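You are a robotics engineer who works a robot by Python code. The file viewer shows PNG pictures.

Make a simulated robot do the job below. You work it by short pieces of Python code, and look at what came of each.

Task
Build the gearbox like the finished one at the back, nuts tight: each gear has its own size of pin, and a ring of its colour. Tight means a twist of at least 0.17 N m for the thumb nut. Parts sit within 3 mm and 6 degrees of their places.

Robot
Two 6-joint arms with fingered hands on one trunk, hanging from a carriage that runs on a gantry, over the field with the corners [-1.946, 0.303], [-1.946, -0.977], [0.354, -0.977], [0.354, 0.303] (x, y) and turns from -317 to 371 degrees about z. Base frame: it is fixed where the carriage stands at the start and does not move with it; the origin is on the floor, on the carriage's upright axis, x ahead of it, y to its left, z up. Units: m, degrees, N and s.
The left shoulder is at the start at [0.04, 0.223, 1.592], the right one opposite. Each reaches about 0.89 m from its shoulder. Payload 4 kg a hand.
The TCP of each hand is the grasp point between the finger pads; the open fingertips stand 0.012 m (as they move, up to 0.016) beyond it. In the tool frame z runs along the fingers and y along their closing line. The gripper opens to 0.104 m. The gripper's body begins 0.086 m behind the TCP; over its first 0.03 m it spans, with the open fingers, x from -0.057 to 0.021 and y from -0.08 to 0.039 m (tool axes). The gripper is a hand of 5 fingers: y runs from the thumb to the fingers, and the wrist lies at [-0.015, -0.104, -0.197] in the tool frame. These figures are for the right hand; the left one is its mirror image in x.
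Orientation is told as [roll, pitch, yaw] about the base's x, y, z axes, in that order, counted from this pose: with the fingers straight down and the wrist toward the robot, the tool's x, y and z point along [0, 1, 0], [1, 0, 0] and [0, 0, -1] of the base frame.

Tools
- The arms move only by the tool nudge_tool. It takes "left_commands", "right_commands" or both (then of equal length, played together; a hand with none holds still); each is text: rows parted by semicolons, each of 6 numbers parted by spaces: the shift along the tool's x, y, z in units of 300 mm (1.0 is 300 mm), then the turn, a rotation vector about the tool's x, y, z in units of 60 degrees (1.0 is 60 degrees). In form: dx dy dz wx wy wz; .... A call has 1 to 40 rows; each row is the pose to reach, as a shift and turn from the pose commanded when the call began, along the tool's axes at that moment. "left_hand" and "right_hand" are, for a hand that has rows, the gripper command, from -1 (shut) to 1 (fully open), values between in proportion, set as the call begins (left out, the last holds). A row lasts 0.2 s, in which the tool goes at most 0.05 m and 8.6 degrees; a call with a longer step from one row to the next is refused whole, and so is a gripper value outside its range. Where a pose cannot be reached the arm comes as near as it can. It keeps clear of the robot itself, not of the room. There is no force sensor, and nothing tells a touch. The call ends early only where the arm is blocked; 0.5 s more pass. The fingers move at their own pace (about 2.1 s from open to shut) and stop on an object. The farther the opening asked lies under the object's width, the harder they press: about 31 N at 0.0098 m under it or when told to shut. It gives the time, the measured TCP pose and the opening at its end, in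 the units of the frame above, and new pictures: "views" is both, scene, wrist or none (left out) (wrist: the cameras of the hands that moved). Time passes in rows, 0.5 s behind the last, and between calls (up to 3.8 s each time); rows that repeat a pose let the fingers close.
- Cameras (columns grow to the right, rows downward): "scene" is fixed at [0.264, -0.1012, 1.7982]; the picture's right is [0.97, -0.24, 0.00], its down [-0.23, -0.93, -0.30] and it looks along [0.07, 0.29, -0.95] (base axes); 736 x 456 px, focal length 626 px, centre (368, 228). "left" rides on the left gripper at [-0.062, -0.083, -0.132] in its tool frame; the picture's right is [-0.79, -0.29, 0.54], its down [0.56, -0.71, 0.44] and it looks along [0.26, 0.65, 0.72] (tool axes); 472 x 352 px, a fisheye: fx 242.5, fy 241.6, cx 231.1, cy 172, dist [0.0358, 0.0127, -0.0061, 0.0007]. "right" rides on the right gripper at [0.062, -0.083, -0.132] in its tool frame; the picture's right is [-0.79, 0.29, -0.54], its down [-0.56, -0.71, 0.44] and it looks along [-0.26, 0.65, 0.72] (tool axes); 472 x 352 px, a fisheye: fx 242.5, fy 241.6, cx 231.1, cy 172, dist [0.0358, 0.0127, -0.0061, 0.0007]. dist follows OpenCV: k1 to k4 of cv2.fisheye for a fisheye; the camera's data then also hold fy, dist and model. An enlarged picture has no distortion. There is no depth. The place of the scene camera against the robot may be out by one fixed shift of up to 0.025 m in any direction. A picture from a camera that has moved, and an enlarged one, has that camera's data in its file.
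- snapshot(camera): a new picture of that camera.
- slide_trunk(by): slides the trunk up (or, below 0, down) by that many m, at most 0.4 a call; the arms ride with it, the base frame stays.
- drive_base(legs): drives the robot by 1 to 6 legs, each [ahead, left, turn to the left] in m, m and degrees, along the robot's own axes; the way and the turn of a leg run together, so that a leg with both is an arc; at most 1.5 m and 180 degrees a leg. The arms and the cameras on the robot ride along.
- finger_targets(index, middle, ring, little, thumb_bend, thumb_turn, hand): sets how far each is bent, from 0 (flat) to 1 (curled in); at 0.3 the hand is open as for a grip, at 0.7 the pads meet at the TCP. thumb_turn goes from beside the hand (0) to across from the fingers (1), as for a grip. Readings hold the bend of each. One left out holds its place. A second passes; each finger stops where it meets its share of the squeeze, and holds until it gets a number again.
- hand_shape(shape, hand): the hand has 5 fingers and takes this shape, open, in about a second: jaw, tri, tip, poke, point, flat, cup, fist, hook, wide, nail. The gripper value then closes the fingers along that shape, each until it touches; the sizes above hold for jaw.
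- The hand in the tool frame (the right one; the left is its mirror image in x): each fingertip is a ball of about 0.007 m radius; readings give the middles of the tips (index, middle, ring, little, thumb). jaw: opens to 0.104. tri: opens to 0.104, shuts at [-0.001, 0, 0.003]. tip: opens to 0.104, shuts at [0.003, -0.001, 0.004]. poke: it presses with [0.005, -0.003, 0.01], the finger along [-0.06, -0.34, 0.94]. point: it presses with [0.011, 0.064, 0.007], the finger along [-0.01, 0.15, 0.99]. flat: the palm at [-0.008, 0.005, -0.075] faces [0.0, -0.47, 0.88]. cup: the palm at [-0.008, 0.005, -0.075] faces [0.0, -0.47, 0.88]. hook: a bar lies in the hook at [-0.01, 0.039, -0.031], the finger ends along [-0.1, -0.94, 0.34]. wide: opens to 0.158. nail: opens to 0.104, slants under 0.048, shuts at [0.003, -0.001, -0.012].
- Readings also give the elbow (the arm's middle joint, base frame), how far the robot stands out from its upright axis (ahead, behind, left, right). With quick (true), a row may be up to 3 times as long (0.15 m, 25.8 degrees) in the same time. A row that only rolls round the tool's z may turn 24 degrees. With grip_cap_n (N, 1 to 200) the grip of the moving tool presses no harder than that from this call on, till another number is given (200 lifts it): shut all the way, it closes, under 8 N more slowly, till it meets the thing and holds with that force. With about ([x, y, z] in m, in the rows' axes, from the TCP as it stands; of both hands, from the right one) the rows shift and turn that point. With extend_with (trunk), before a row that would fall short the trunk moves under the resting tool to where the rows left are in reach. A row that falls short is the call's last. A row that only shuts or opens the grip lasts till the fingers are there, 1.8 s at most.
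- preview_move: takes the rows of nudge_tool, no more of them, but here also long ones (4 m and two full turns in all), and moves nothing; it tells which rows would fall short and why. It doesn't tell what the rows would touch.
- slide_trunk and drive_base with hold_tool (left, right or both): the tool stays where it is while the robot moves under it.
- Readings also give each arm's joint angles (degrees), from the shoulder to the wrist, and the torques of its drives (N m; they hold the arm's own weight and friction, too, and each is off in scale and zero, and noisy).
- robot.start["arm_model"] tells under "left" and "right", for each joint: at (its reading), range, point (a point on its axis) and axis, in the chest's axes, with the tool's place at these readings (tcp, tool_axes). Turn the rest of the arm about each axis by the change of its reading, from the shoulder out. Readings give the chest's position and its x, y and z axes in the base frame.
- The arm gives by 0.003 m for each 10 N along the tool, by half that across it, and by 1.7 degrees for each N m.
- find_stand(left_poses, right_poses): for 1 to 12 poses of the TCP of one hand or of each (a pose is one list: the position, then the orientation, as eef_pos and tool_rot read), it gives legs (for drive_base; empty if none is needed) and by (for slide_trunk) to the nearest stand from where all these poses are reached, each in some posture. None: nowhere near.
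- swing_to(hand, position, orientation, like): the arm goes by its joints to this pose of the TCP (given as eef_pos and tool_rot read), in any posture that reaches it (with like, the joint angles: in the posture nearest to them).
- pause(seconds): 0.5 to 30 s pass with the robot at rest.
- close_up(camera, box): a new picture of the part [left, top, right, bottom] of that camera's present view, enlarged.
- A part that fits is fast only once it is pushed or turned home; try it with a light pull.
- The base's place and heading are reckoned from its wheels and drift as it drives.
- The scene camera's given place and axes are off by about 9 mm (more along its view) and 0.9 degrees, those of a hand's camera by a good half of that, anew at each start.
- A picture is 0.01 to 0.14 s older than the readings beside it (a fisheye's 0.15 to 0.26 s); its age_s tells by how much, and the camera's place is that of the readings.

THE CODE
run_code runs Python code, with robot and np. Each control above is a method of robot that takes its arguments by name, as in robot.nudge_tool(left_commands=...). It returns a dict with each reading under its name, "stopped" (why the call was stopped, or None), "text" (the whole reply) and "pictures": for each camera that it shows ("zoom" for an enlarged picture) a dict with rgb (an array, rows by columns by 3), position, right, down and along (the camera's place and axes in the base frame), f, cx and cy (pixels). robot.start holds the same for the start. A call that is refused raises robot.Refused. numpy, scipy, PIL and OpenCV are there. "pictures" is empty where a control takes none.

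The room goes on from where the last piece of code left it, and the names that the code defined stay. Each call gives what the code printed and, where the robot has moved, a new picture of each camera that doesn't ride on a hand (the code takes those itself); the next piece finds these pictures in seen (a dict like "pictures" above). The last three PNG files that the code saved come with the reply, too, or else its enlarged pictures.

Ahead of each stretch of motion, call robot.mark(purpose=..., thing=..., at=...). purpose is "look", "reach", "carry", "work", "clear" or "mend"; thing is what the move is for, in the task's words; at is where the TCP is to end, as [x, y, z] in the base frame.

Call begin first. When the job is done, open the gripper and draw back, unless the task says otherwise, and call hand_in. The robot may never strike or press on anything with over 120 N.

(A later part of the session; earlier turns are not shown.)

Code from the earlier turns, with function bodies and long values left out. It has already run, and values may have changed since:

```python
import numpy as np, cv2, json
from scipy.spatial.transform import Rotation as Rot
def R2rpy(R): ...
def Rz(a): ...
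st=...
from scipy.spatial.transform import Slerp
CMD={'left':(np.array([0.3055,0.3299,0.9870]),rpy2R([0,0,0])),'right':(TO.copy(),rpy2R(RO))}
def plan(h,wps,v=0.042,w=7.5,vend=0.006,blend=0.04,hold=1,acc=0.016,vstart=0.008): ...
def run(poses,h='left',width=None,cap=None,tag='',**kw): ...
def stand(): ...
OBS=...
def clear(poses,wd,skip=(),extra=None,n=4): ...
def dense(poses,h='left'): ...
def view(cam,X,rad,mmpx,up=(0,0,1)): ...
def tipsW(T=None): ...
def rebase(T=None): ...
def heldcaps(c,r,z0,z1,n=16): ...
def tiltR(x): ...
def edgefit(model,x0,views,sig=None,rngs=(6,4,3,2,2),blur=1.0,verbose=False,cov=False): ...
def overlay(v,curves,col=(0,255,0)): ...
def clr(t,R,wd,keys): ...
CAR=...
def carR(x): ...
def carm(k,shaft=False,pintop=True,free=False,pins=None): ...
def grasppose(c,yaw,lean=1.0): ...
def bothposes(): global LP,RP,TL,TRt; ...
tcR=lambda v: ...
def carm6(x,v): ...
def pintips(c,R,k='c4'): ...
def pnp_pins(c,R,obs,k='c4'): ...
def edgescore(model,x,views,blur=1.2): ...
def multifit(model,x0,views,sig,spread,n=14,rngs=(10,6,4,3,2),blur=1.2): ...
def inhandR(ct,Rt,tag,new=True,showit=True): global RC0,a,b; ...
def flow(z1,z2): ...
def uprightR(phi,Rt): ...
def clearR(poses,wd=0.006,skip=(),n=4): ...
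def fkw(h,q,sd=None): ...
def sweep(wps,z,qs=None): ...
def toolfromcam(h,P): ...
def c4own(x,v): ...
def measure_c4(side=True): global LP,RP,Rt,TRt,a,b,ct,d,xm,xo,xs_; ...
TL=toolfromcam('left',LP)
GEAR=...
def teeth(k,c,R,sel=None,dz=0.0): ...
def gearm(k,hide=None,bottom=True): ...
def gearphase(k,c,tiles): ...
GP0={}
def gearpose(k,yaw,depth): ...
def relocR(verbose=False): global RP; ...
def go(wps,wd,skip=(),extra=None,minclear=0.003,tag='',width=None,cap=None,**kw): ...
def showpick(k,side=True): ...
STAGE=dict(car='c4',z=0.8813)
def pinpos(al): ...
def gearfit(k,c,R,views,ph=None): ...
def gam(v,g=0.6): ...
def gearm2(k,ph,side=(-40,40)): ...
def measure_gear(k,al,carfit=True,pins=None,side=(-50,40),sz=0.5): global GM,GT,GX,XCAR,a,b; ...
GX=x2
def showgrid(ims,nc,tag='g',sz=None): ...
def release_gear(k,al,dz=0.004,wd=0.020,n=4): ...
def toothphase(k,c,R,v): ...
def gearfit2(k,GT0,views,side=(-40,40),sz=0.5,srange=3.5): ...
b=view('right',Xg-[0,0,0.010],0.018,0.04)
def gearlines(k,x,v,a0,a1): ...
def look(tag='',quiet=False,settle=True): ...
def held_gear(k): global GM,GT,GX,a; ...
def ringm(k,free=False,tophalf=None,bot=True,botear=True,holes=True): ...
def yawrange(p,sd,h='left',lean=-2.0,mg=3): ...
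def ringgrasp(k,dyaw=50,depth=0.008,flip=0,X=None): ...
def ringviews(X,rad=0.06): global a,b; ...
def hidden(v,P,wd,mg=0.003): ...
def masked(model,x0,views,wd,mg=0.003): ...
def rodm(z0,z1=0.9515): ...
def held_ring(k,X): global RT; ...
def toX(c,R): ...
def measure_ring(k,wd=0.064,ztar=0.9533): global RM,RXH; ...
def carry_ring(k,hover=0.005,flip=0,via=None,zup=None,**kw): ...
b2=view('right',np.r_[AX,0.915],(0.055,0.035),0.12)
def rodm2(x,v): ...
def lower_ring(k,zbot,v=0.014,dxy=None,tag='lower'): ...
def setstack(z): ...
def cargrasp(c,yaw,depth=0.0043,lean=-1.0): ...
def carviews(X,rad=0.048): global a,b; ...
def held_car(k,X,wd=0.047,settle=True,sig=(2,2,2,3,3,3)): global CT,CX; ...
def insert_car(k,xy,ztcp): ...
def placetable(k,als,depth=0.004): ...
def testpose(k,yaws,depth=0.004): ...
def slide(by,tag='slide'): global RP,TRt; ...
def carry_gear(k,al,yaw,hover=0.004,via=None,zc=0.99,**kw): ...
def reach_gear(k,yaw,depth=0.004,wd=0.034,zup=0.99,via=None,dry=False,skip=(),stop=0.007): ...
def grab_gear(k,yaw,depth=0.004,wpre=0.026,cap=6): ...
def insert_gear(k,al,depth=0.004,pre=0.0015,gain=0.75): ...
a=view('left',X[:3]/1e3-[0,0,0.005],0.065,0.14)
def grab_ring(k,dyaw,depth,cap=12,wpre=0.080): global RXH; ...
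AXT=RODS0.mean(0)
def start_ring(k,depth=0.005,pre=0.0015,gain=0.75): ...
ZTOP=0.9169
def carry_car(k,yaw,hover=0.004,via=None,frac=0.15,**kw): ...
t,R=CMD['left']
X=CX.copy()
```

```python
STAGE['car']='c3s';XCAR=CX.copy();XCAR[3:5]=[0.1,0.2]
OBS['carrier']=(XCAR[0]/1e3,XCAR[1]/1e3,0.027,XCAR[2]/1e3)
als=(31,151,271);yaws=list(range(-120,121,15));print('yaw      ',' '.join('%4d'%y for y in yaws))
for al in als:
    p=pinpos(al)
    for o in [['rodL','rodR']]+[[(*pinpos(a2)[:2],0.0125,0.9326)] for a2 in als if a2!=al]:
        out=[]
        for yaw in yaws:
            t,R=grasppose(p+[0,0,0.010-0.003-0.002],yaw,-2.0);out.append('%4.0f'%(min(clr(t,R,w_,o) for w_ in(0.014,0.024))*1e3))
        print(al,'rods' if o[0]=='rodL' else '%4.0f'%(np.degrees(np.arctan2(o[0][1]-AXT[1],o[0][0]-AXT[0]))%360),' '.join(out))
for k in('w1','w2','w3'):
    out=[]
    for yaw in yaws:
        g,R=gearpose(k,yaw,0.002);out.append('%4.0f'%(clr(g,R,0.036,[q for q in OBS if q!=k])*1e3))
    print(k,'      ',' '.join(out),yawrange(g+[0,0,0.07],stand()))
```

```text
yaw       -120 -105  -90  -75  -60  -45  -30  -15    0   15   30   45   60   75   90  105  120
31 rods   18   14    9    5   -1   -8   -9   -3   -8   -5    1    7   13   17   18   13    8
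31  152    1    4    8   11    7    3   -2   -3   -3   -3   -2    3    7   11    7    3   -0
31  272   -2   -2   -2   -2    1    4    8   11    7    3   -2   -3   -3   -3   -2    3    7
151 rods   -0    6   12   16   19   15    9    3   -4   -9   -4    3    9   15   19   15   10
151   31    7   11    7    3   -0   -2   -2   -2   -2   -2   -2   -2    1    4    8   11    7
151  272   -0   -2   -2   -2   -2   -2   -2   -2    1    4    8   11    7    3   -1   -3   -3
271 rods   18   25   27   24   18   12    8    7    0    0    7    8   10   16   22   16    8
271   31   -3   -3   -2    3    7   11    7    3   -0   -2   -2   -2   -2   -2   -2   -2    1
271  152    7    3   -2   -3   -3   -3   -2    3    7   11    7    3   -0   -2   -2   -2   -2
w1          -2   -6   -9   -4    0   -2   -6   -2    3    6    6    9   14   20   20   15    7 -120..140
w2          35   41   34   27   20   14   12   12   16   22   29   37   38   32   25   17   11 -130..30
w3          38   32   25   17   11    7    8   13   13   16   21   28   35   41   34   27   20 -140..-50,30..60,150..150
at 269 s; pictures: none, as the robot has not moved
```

```python
WD=0.0020
k='w1';yaw=78;g,Rg=gearpose(k,yaw,WD);p0,R0=CMD['left'];print(g)
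robot.mark(purpose='reach',thing='white gear',at=list(g))
w=[(np.r_[p0[:2],0.997],R0),(np.r_[g[:2]+[-0.004,0],0.992],Rg),(g+[-0.004,0,0.09],Rg),(g+[0,0,0.008],Rg)]
ps=plan('left',w,blend=[0.02,0.03,0.03],hold=0);clear(dense(ps),0.058,skip=(k,))
go(w,0.04,skip=(k,),width=0.038,blend=[0.02,0.03,0.03],hold=0,tag='reach w1')
look('w1 pre');showpick('w1')
```

```text
[0.3551 0.2835 0.8123]
clear: carrier 4.5(thumb), stack 5.6(thumb), rodR 15.1(index), earR 16.6(index)
ik: err 0.0000 margin 25.0 maxstep 7.3 min|j6| 65 end [-14.   2.  82. -40. -65.  94.]
clear: carrier -0.1(thumb), stack 5.5(thumb), rodR 13.7(index), earR 15.2(index)
NOT RUN: every row is in reach
Traceback (most recent call last):
  File "code169", line 6, in <module>
    go(w,0.04,skip=(k,),width=0.038,blend=[0.02,0.03,0.03],hold=0,tag='reach w1')
    ~~^^^^^^^^^^^^^^^^^^^^^^^^^^^^^^^^^^^^^^^^^^^^^^^^^^^^^^^^^^^^^^^^^^^^^^^^^^^
  File "code89", line 15, in go
    if 'fall short' in t or o[0][1][0]<minclear: print('NOT RUN:',t);raise RuntimeError('path refused')
                                                                     ^^^^^^^^^^^^^^^^^^^^^^^^^^^^^^^^^^
RuntimeError: path refused
at 269 s; pictures: scene
```

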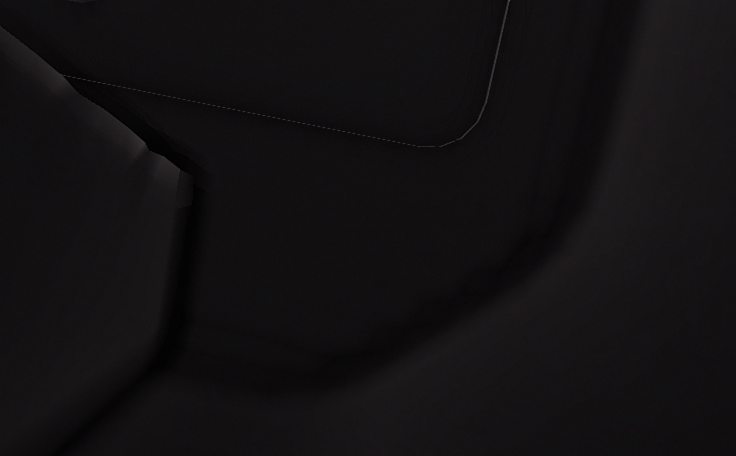

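```python
go(w,0.055,skip=(k,),width=0.055,blend=[0.02,0.03,0.03],hold=0,tag='reach w1')
look('w1 pre');showpick('w1')
```

```text
ik: err 0.0000 margin 25.0 maxstep 7.3 min|j6| 65 end [-14.   2.  82. -40. -65.  94.]
clear: carrier 3.4(thumb), stack 5.5(thumb), rodR 14.8(index), earR 16.2(index)
reach w1 rows 12 cmd [0.3551 0.2835 0.8203] [-0. -2. 78.] read-cmd [ 0.5 -0.5  0.2] [0.01 0.51 0.02] w 0.0549 chest z 1.4568 t 272.1
loc left 13 tiles 172 pts med 0.080 d [-0.97 -0.59 -0.44] [ 0.032  0.062 -0.016] sd [0.02 0.02 0.02]
  tool(vis)-cmd [-1.21 -0.61 -0.33] [ 0.05  0.5  -0.1 ] vis-read [-1.8 -0.1 -0.9]
at 273 s; pictures: scene, g143.png
```

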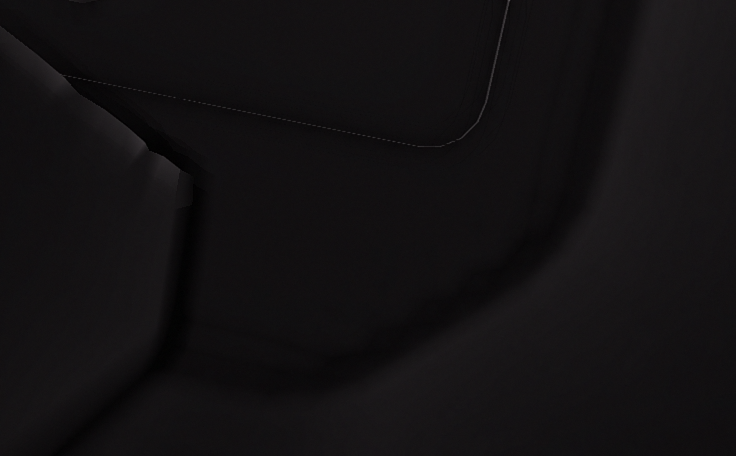

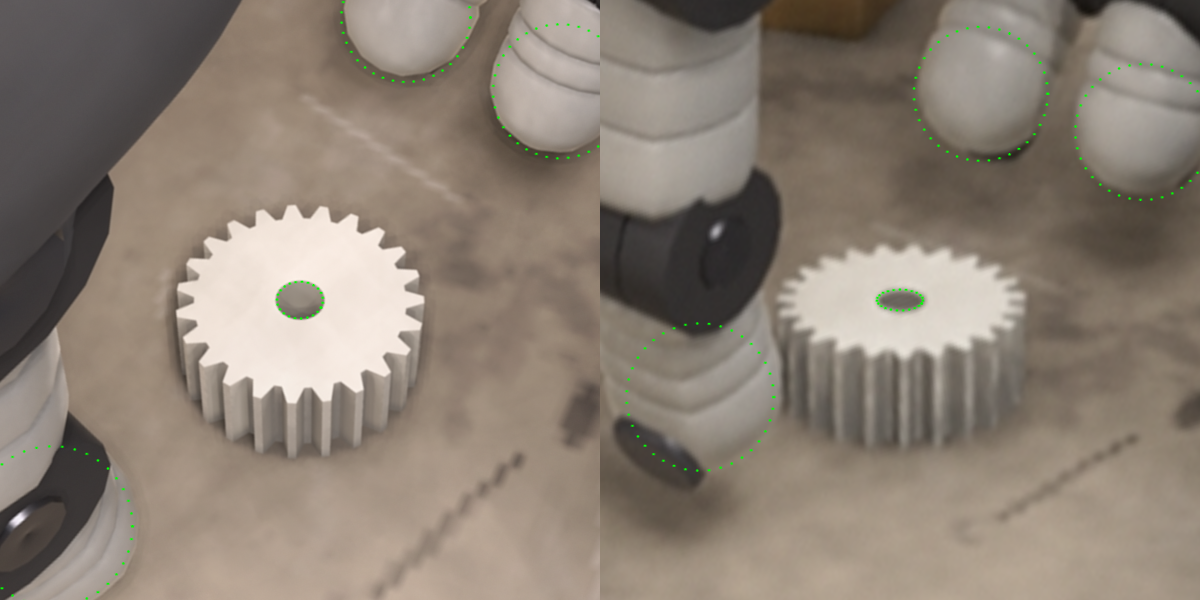

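```python
def grab_white(k,yaw,ztcp=0.8119):
    g,Rg=gearpose(k,yaw,WD);g[2]=ztcp;rebase();t=CMD['left'][0];e=(t-g)*[1,1,0];e=e/max(1,np.linalg.norm(e)/0.002);g=g+e*0.25
    run([(np.r_[g[:2],t[2]*0.4+g[2]*0.6],Rg),(g,Rg)],width=0.029,tag='down')
    look(k+' at');dz=ztcp-TL[0][2];print('TCP z',TL[0][2],(tipsW()[[0,1,4]]*1e3-GP0[k][:3]).round(1))
    t,R=CMD['left'];run([(t+[0,0,dz if dz<-0.0005 else 0],R)]*4,width=0.0,cap=6,tag='close');OBS.pop(k,None)
    held_gear(k);print('tips',(tipsW()[[0,1,4]]*1e3-GX[:3]).round(1))
grab_white('w1',78)
```

```text
down rows 2 cmd [0.3548 0.2833 0.8119] [-0. -2. 78.] read-cmd [1.3 1.  2.5] [ 0.03 -0.31 -0.21] w 0.033 chest z 1.4568 t 273.5
loc left 13 tiles 145 pts med 0.083 d [-0.45 -0.6   0.  ] [ 0.065 -0.025  0.051] sd [0.02 0.02 0.03]
  tool(vis)-cmd [0.19 0.24 1.48] [ 0.12 -0.35 -0.06] vis-read [-1.2 -0.7 -1.2]
TCP z 0.8133792668387501 [[ 11.9  20.8  -0.3]
 [ -5.1  23.5   0. ]
 [ -4.7 -21.5   0.4]]
close rows 4 cmd [0.3548 0.2833 0.8104] [-0. -2. 78.] read-cmd [1.7 0.1 3. ] [ 0.03 -0.31 -0.21] w 0.0105 chest z 1.4568 t 275.3
loc left 13 tiles 152 pts med 0.090 d [-0.17 -0.46  0.52] [-0.008 -0.072  0.07 ] sd [0.02 0.02 0.03]
  tool(vis)-cmd [0.69 0.01 2.13] [ 0.01 -0.39 -0.06] vis-read [-1.  -0.1 -0.8]
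multifit score 7.63 [354.51 281.94]
multifit score 6.52 [354.48 281.95 810.43   0.51  -0.44   9.82]
gear top in tool [ 0.7 -1.6  2.1] tilt [ 0.5 -0.4]
tips [[ 10.2  12.6  -1.5]
 [ -6.1  16.4  -3. ]
 [ -3.6 -16.2  -2.8]]
at 275 s; pictures: scene, g144.png
```

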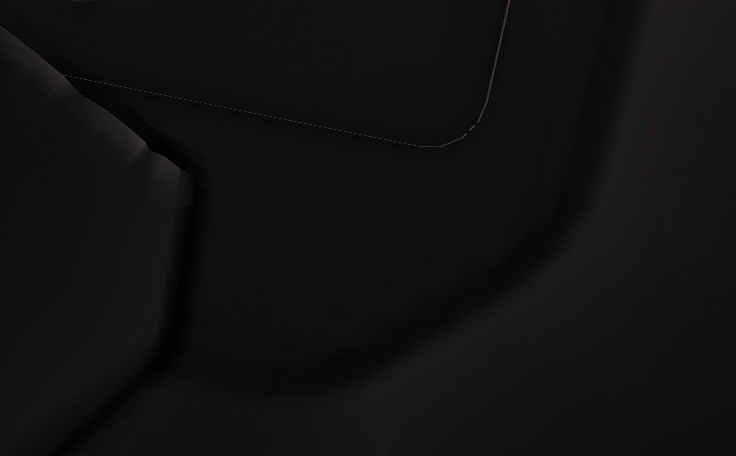

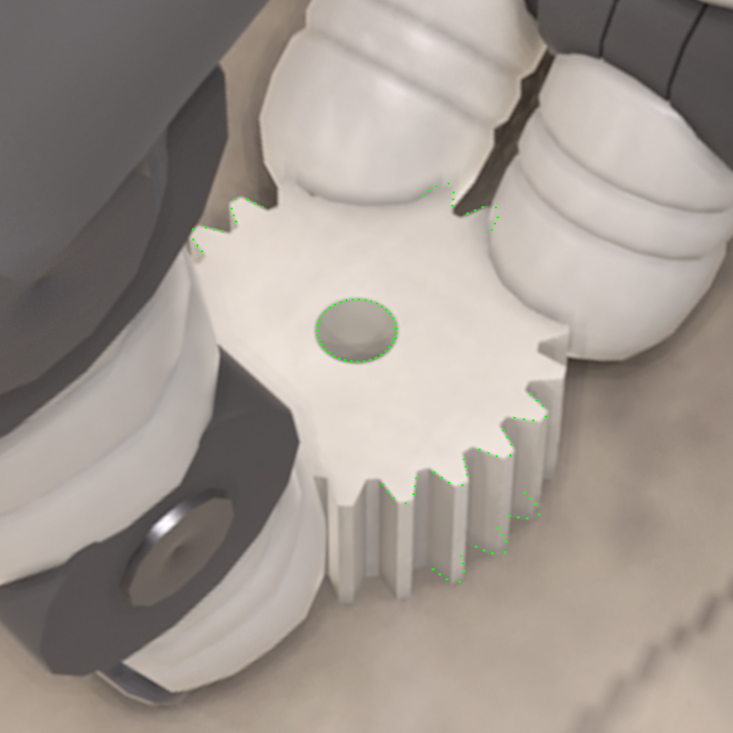

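```python
carry_gear('w1',31,78,hover=0.004,zc=0.992)
measure_gear('w1',31,side=(10,70))
```

```text
ik: err 0.0000 margin 23.0 maxstep 7.6 min|j6| 66 end [  2.  -0.  91. -38. -84.  78.]
clear: carrier 13.1(held), rodR 13.6(held), earR 21.4(held), plate1 22.9(index)
carry w1 rows 11 cmd [0.4691 0.271  0.9481] [-0.4 -2.1 78. ] read-cmd [-0.1 -0.3  2.6] [ 0.08 -0.14 -0.1 ] w 0.0111 chest z 1.4568 t 278.0
loc left 12 tiles 728 pts med 0.073 d [-1.55  0.4   0.18] [-0.102 -0.126  0.011] sd [0.02 0.02 0.02]
  tool(vis)-cmd [-1.5   0.58  1.2 ] [-0.05 -0.33 -0.04] vis-read [-1.1  0.9 -1.4]
  side cam moved [ 0.1 -0.   0.1]
multifit score 8.00 [466.98 270.41]
multifit score 6.93 [466.93 270.42 947.15  -1.95  -1.16   8.03]
  side: dz -0.5 score 2.8 (median 1.7)
fit [453.09 260.54 922.61   0.27  -0.05  31.23] sd [0.01 0.01 0.01 0.03 0.04 0.03] rms 0.65 used [0.51, 0.83]
gear top in tool [ 0.6 -1.1  2.6] tilt [-2.1 -1.1]  BORE BOTTOM - PIN TIP [-1.05  0.82  4.49]
at 278 s; pictures: scene, g145.png
```

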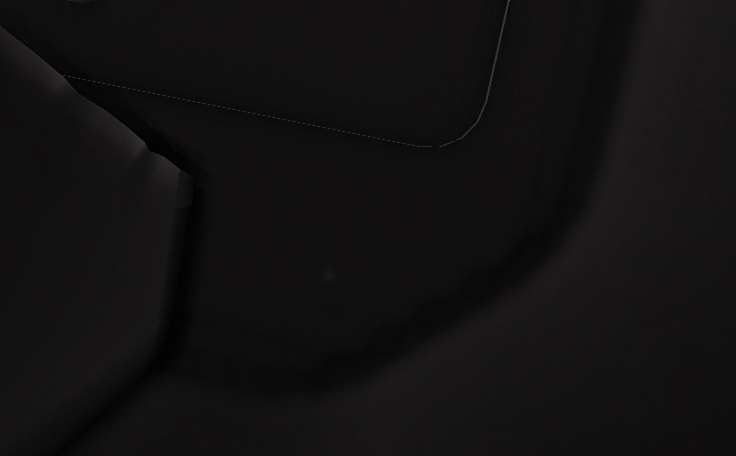

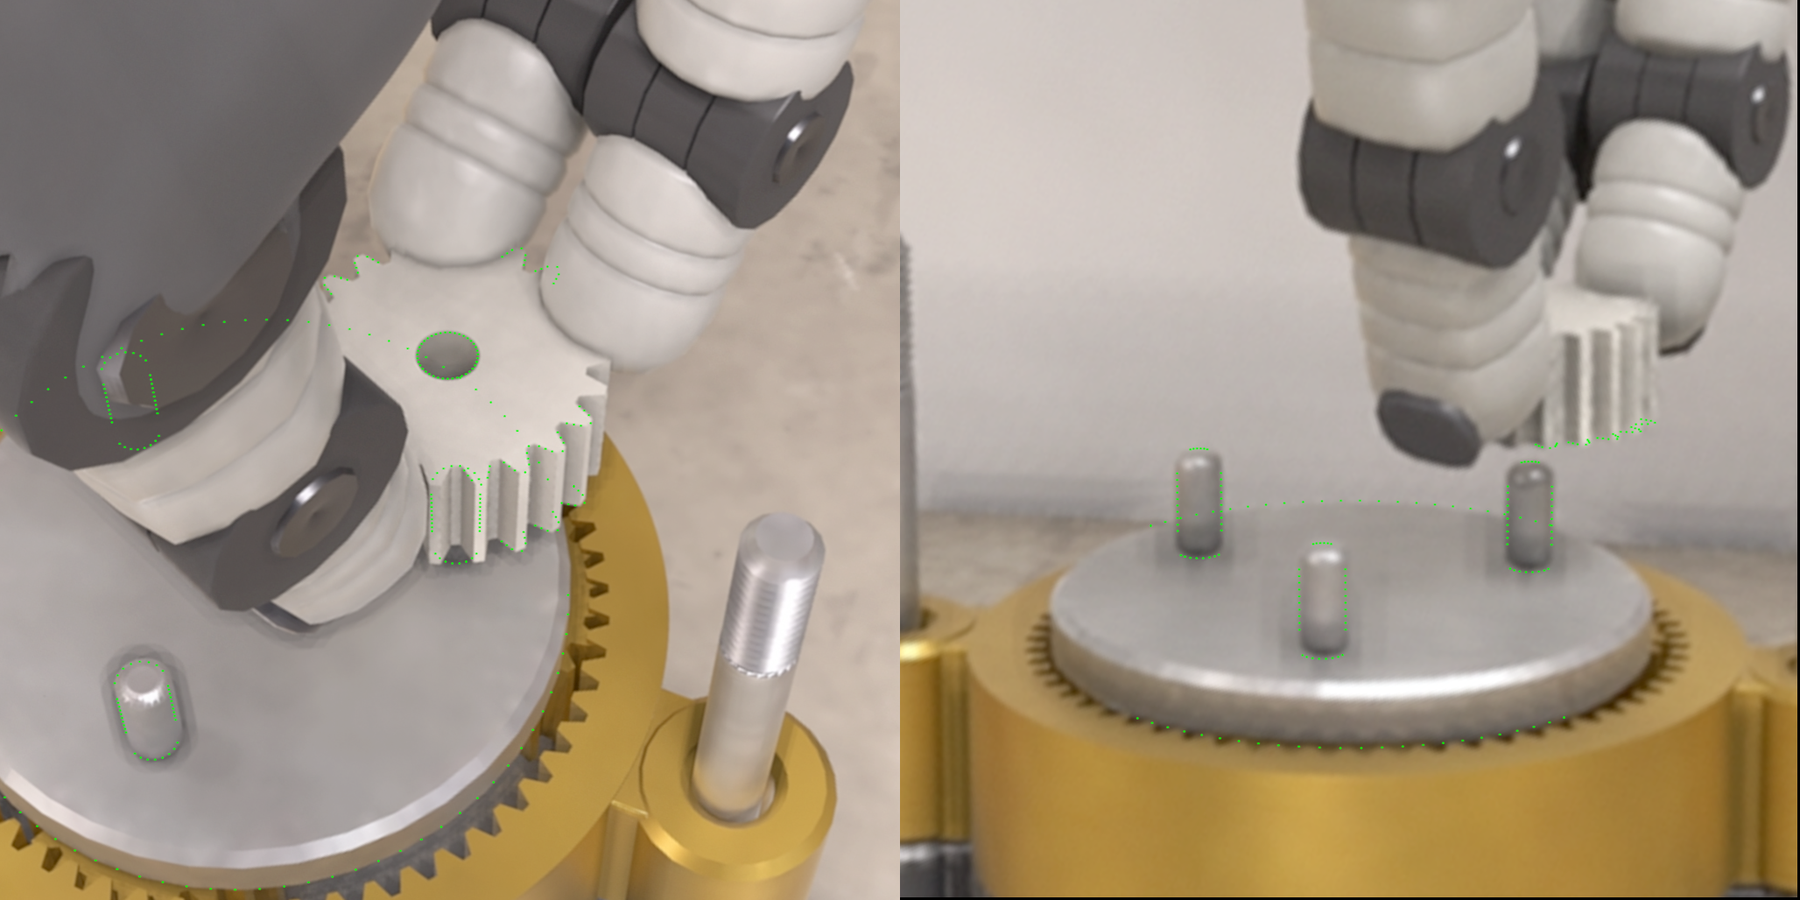

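```python
def zoomgear(k,x=None):
    x=GX if x is None else x;Xg=x[:3]/1e3;global a2,b2
    a2=view('left',Xg-[0,0,0.004],0.017,0.04);b2=view('right',Xg-[0,0,0.008],0.017,0.04)
    def stretch(im):
        im=np.asarray(im).astype(float);lo,hi=np.percentile(im,(8,99.5));return np.clip((im-lo)/(hi-lo),0,1)*255
    showgrid([stretch(overlay(v,GM(x,v))) for v in(a2,b2)],2)
zoomgear('w1')
```

```text
at 278 s; pictures: g146.png
```

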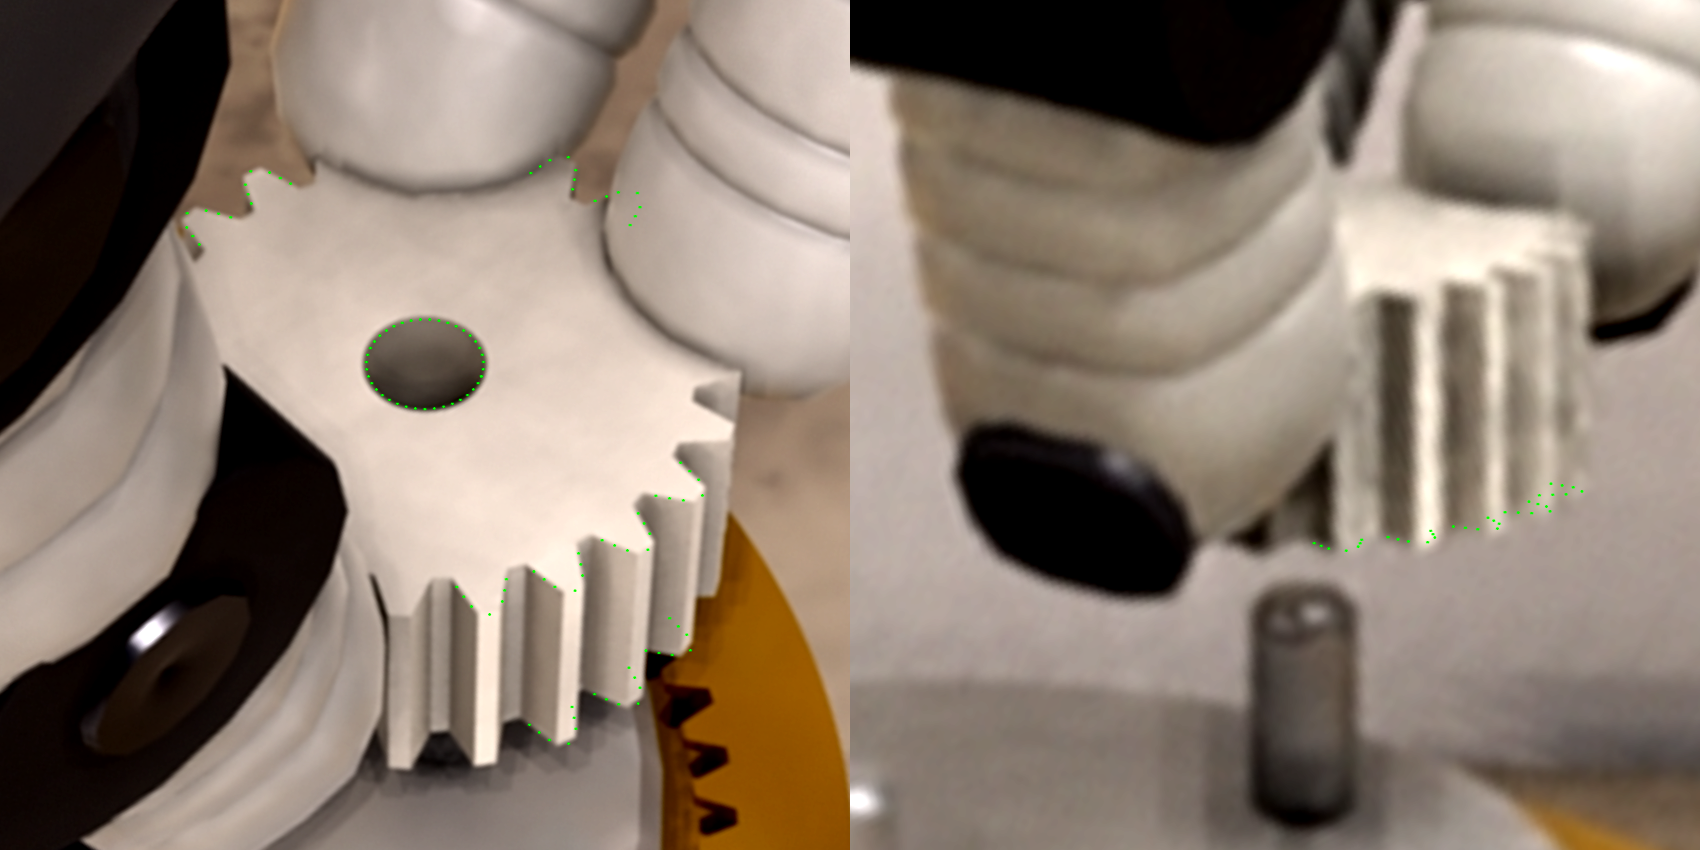

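```python
GEAR['w']['rb']=2.38
insert_gear('w1',31,depth=0.0038,pre=0.001,gain=0.7)
measure_gear('w1',31,side=(10,70))
```

```text
clear: carrier 6.7(thumb), rodR 17.8(index), earR 21.4(index), rodL 32.0(little)
insert w1 rows 4 cmd [0.4686 0.2706 0.941 ] [ 0.8 -4.  77.9] read-cmd [ 3.  -0.8  1.5] [ 0.22 -0.06  0.01] w 0.0112 chest z 1.4569 t 279.6
loc left 12 tiles 690 pts med 0.071 d [ 0.36  0.44 -0.02] [ 0.03  -0.081 -0.022] sd [0.02 0.02 0.02]
  tool(vis)-cmd [2.01 0.28 0.59] [ 0.21 -0.14 -0.01] vis-read [-1.   1.  -0.8]
  side cam moved [ 0.   0.1 -0. ]
multifit score 4.80 [471.01 271.74]
multifit score 3.77 [470.95 271.7  938.9   -1.55   1.14   2.93]
  side: dz -0.2 score 2.2 (median 1.7)
fit [453.19 260.67 922.58   0.25  -0.23  30.96] sd [0.02 0.03 0.02 0.04 0.06 0.09] rms 0.48 used [0.19, 0.46]
gear top in tool [-0.1  0.8  2.9] tilt [-1.6  1. ]  BORE BOTTOM - PIN TIP [ 2.58  1.92 -3.43]
at 280 s; pictures: scene, g147.png
```

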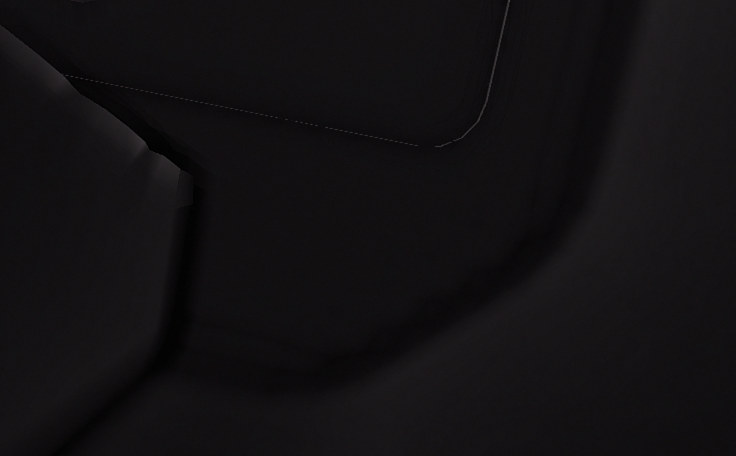

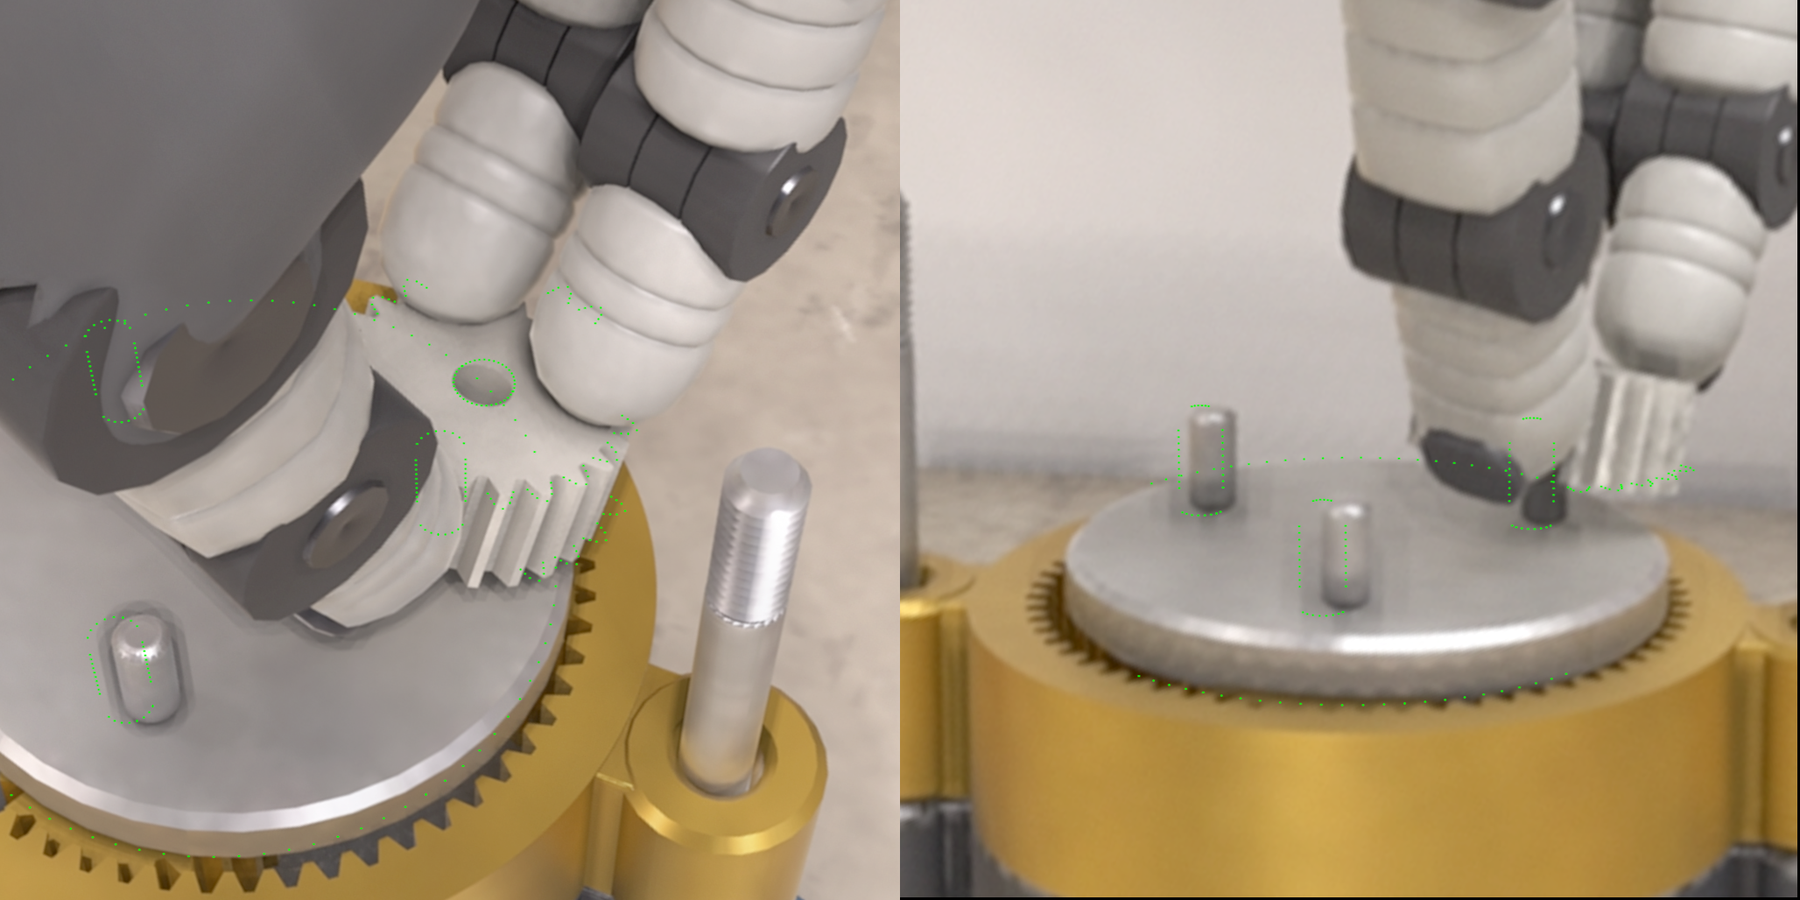

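```python
cm=masked(carm('c3s'),XCAR+[1.3,0.5,0,0,0,0],[a,b],0.012)
XCAR=multifit(cm,XCAR+[1.3,0.5,0,0,0,0],[a,b],[2,2,1,1,1,3],[.6,.6,.2,.3,.3,1.5],n=12,rngs=(12,8,5,3,2))
zoomgear('w1');best=None
for tx in(-20,-14,-8,-2):
    for ty in(0,6,12,18):
        R0_=tiltR([tx,ty]);ph=toothphase('w',GX[:3]/1e3,R0_,a2);m=gearm2('w',ph,(20,80));x=edgefit(m,np.r_[GX[:3],tx,ty,ph],[a2,b2],sig=[2,2,1,8,8,3],rngs=(14,8,5,3,2));sc=edgescore(m,x,[a2,b2])
        if best is None or sc>best[0]: best=(sc,x,m)
sc,GX,GM=best;print(sc,GX.round(2));zoomgear('w1')
R_=tiltR(GX[3:5]);print('bore bottom - pin tip',((GX[:3]/1e3-R_[:,2]*0.01-pinpos(31))*1e3).round(2),'tips',((tipsW()[[0,1,4]]*1e3-GX[:3])@R_).round(1),st['left_gripper_width'])
showgrid([gam(overlay(v,cm(XCAR,v)),0.8) for v in(a,b)],2)
```

```text
multifit score 9.42 [454.54 261.02 922.89  -0.66   0.09  32.43]
7.743971561093467 [470.35 272.77 937.15 -14.34   8.85   3.62]
bore bottom - pin tip [-0.5  -0.21 -4.67] tips [[  8.1   6.5   4.7]
 [ -6.9  11.6   2.9]
 [ -2.6 -15.6  -3.7]] 0.0112
at 280 s; pictures: g148.png, g149.png, g150.png
```

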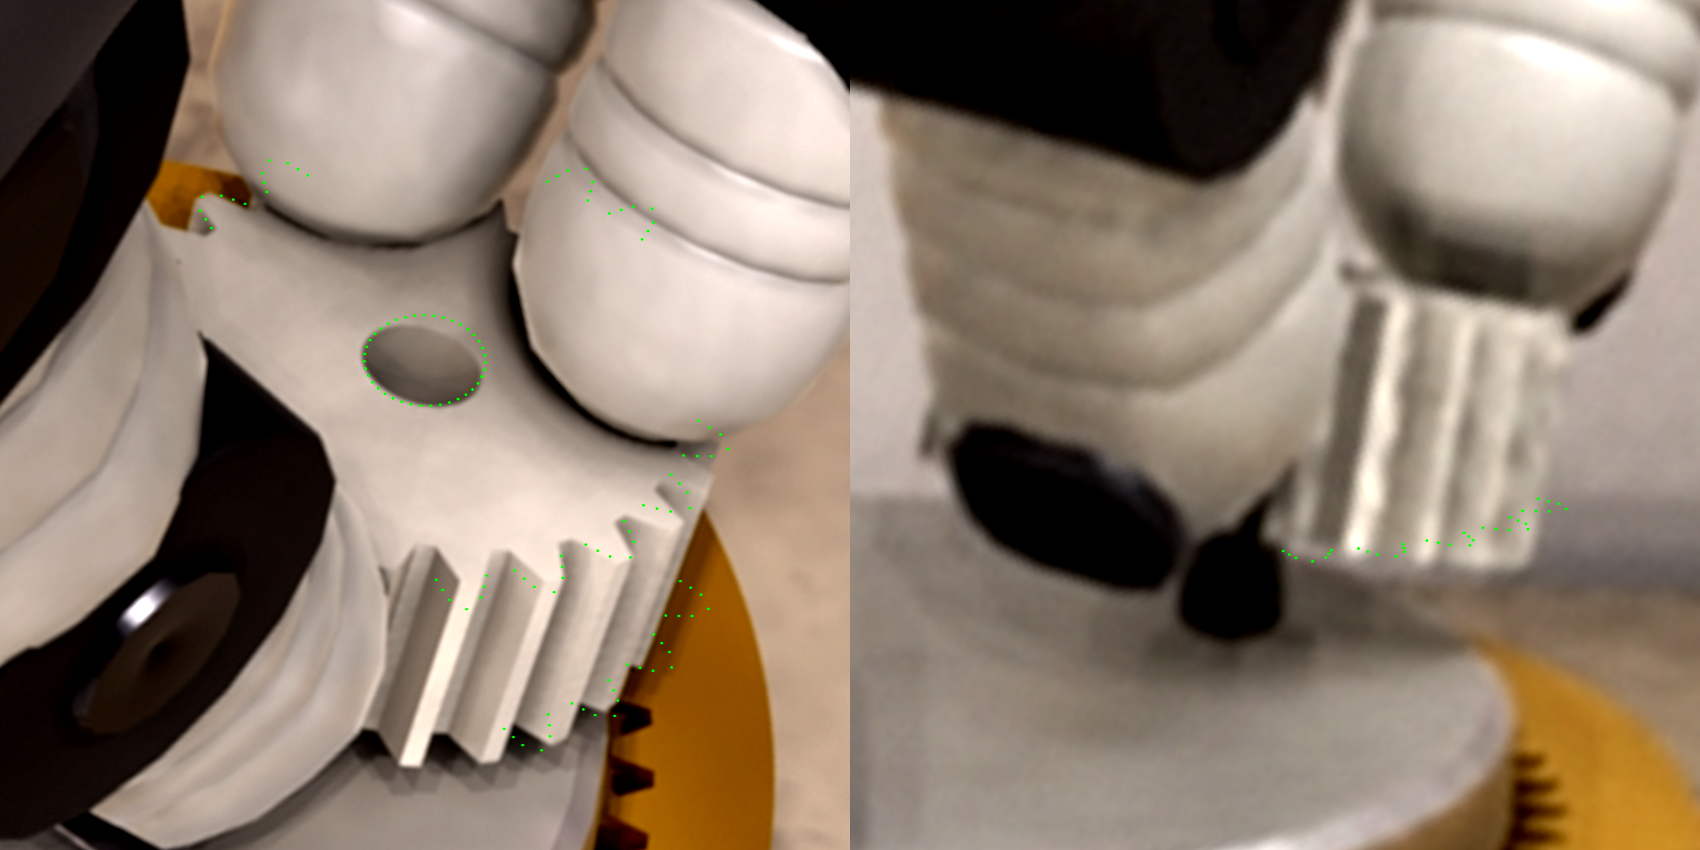

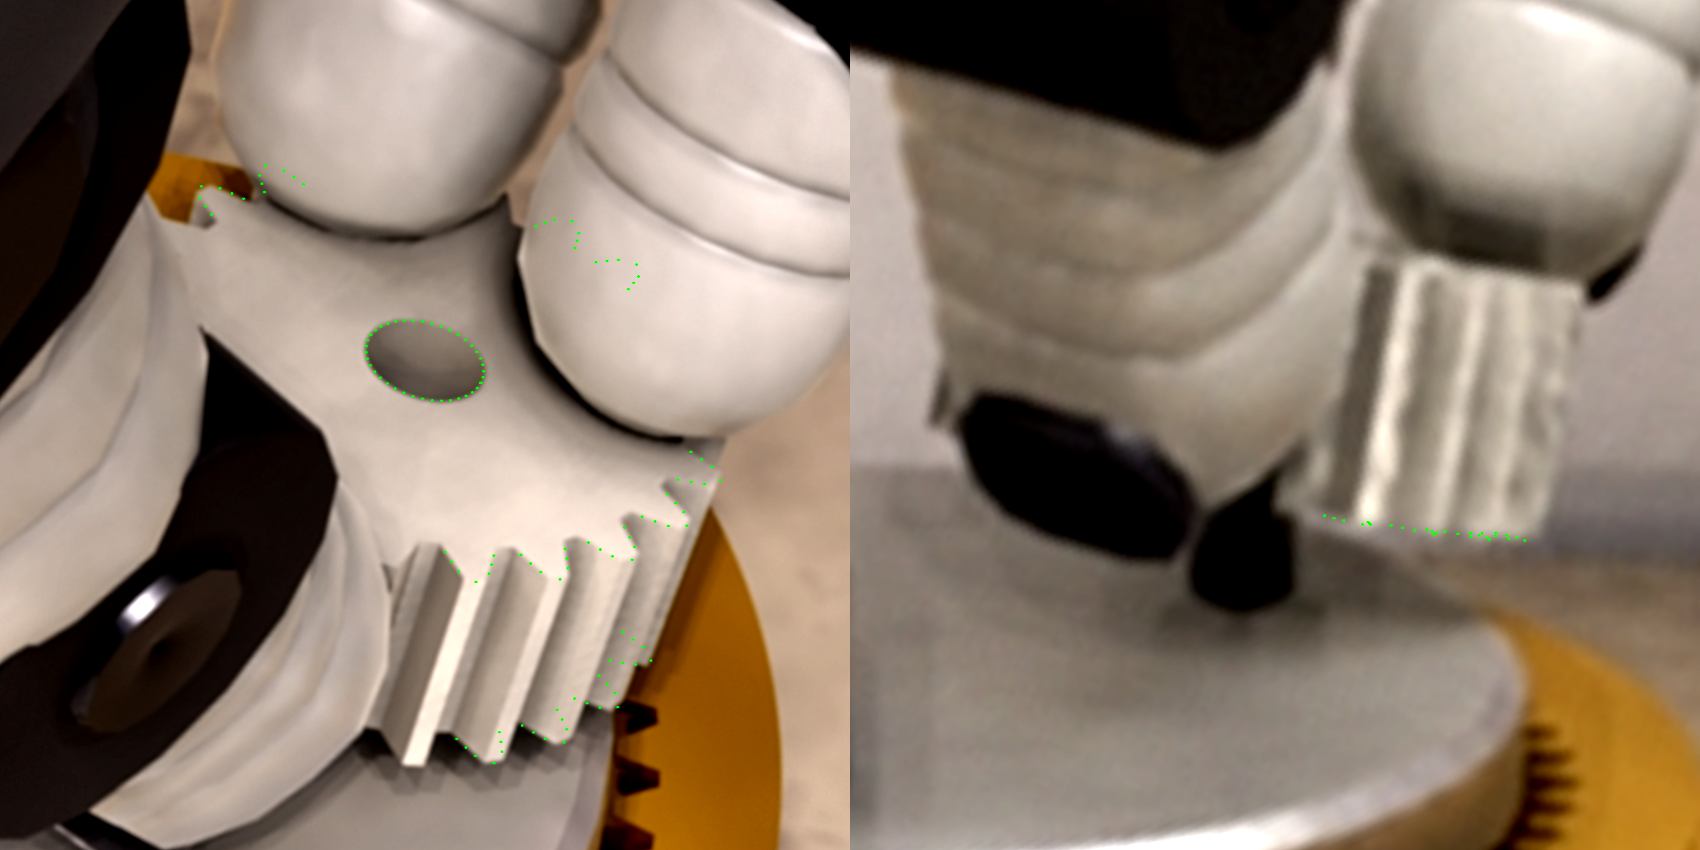

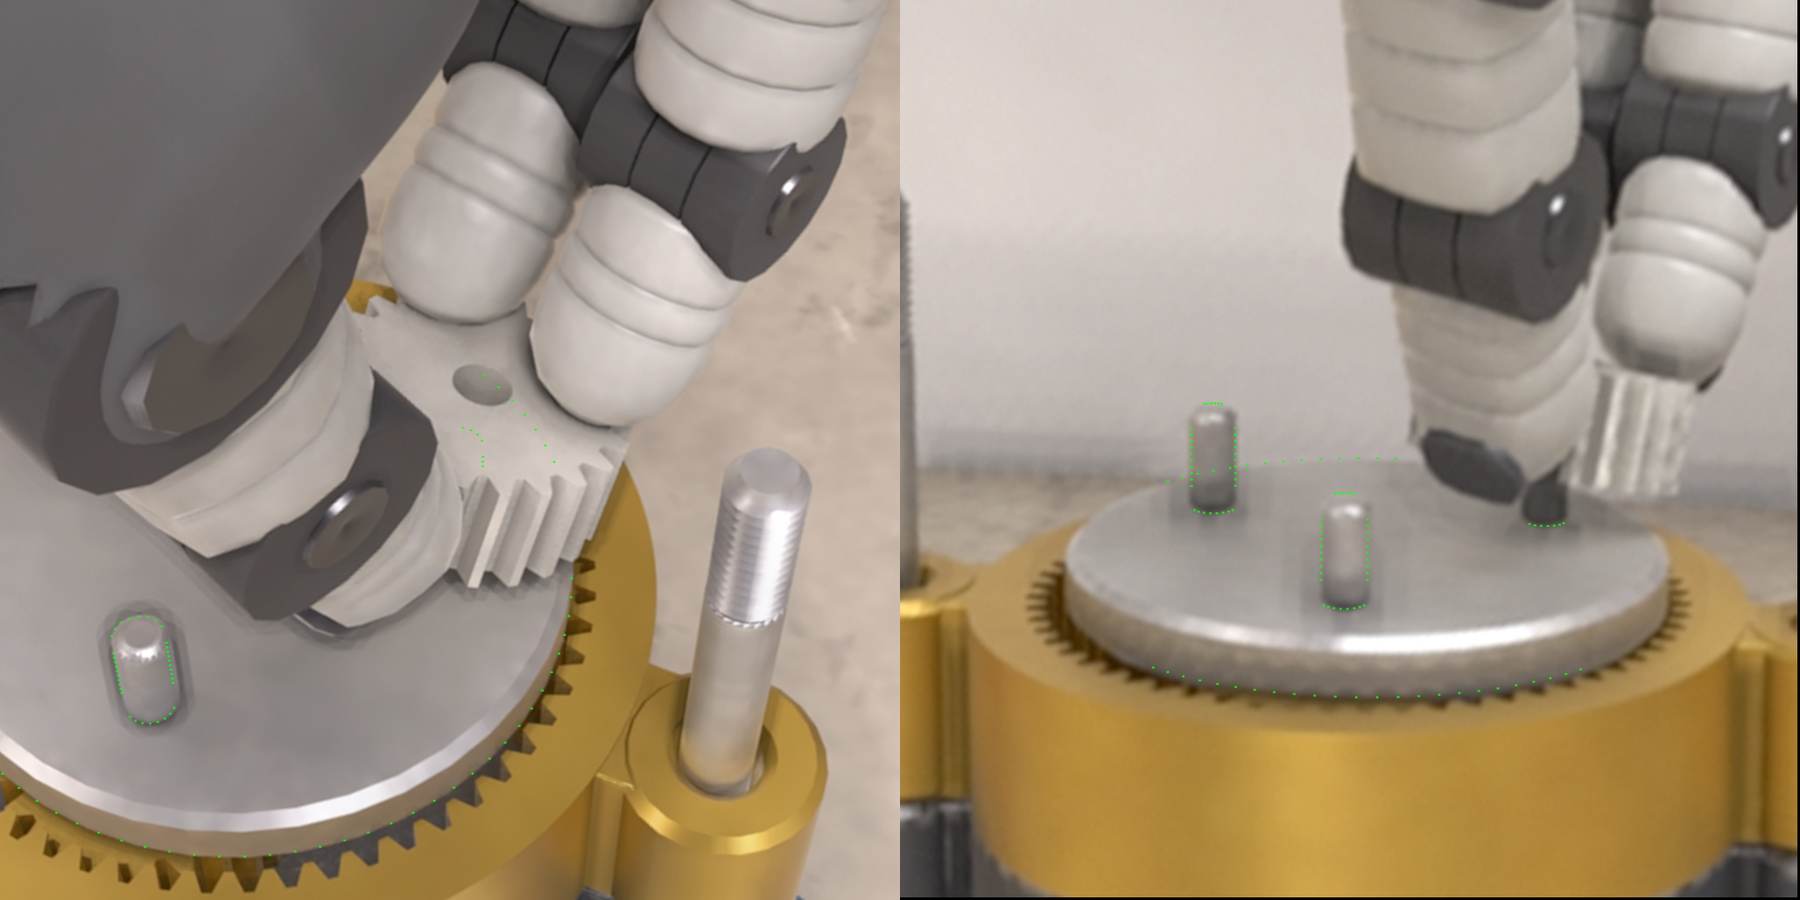

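```python
release_gear('w1',31,dz=0.0,wd=0.024)
```

```text
release rows 4 cmd [0.4686 0.2706 0.941 ] [ 0.8 -4.  77.9] read-cmd [ 3.2  0.1 -0.7] [ 0.22 -0.06  0.01] w 0.0237 chest z 1.4568 t 282.0
at 282 s; pictures: scene, g151.png
```

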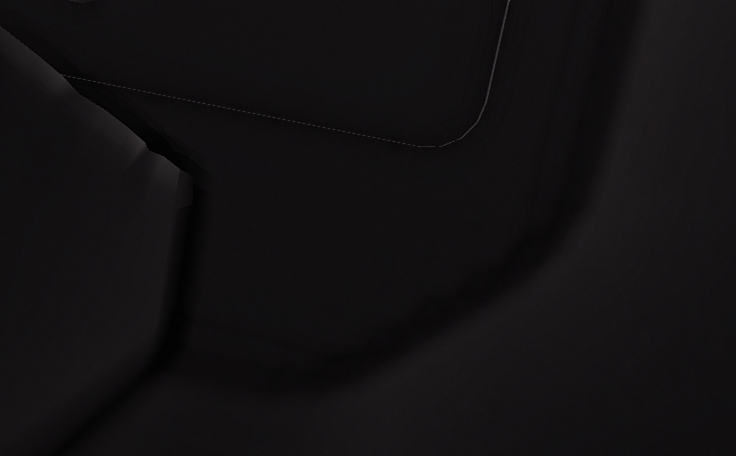

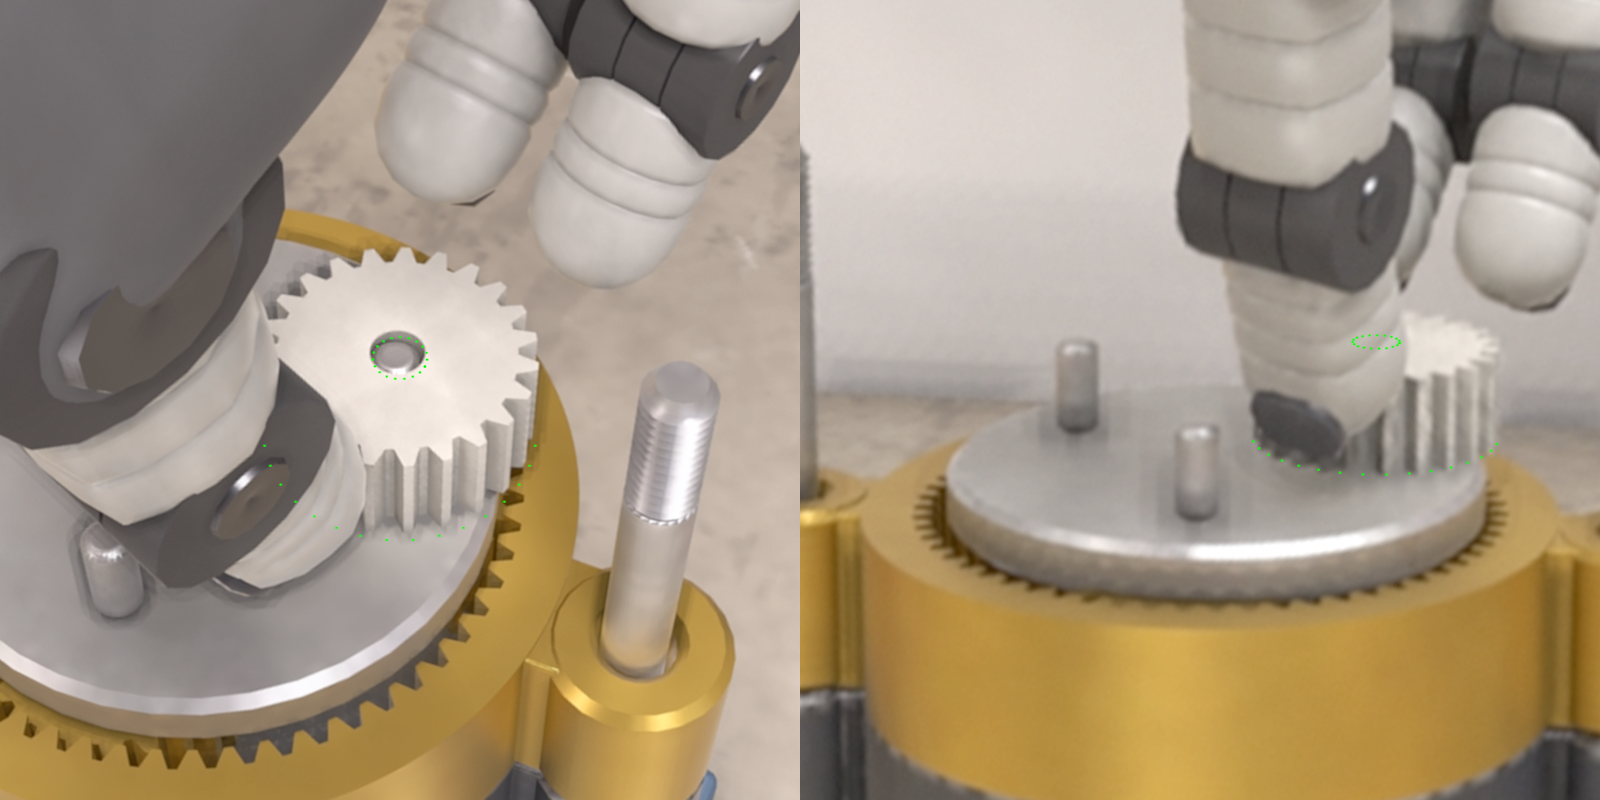

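```python
def gearpose(k,yaw,depth):
    x=GP0[k];return grasppose([x[0]/1e3,x[1]/1e3,x[2]/1e3-depth],yaw,0.0 if k[0]=='w' else -2.0)
GC=np.array([0.0006,-0.0012,0.0038])
XCAR[3:5]=[0,0.1]
for y in(45,55): reach_gear('w3',y,depth=WD,dry=True,wd=0.038,skip=('gw31',),zup=0.995,stop=0.008)
```

```text
ik: err 0.0000 margin 9.5 maxstep 8.6 min|j6| 28 end [-53.  -1.  96. -61. -28.  95.]
clear: carrier 10.2(thumb), stack 15.8(thumb), rodL 20.5(index), rodR 26.1(index), w2 28.6(index), earR 29.6(thumb)
14 every row is in reach
ik: err 0.0000 margin 11.3 maxstep 8.2 min|j6| 35 end [-51.  -4.  97. -60. -35.  98.]
clear: carrier 10.2(thumb), stack 15.8(thumb), rodL 21.2(index), rodR 26.1(index), earR 29.6(thumb), w2 33.4(index)
14 every row is in reach
at 282 s; pictures: scene
```

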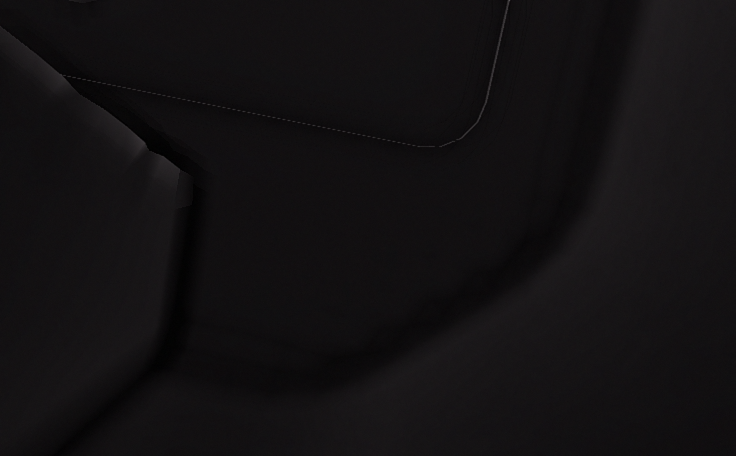

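```python
reach_gear('w3',55,depth=WD,wd=0.038,skip=('gw31',),zup=0.995,stop=0.008)
look('w3 pre');showpick('w3')
```

```text
ik: err 0.0000 margin 11.3 maxstep 8.2 min|j6| 35 end [-51.  -4.  97. -60. -35.  98.]
clear: carrier 10.2(thumb), stack 15.8(thumb), rodL 21.2(index), rodR 26.1(index)
reach w3 rows 14 cmd [0.136  0.1966 0.8202] [ 0.  0. 55.] read-cmd [2.1 0.7 0.7] [0.39 0.21 0.1 ] w 0.0355 chest z 1.4568 t 285.2
loc left 13 tiles 802 pts med 0.124 d [ 0.64 -0.16 -0.26] [ 0.064 -0.039  0.059] sd [0.01 0.01 0.01]
  tool(vis)-cmd [1.47 0.63 0.67] [0.4  0.23 0.11] vis-read [-0.9 -0.1 -0.3]
at 286 s; pictures: scene, g152.png
```

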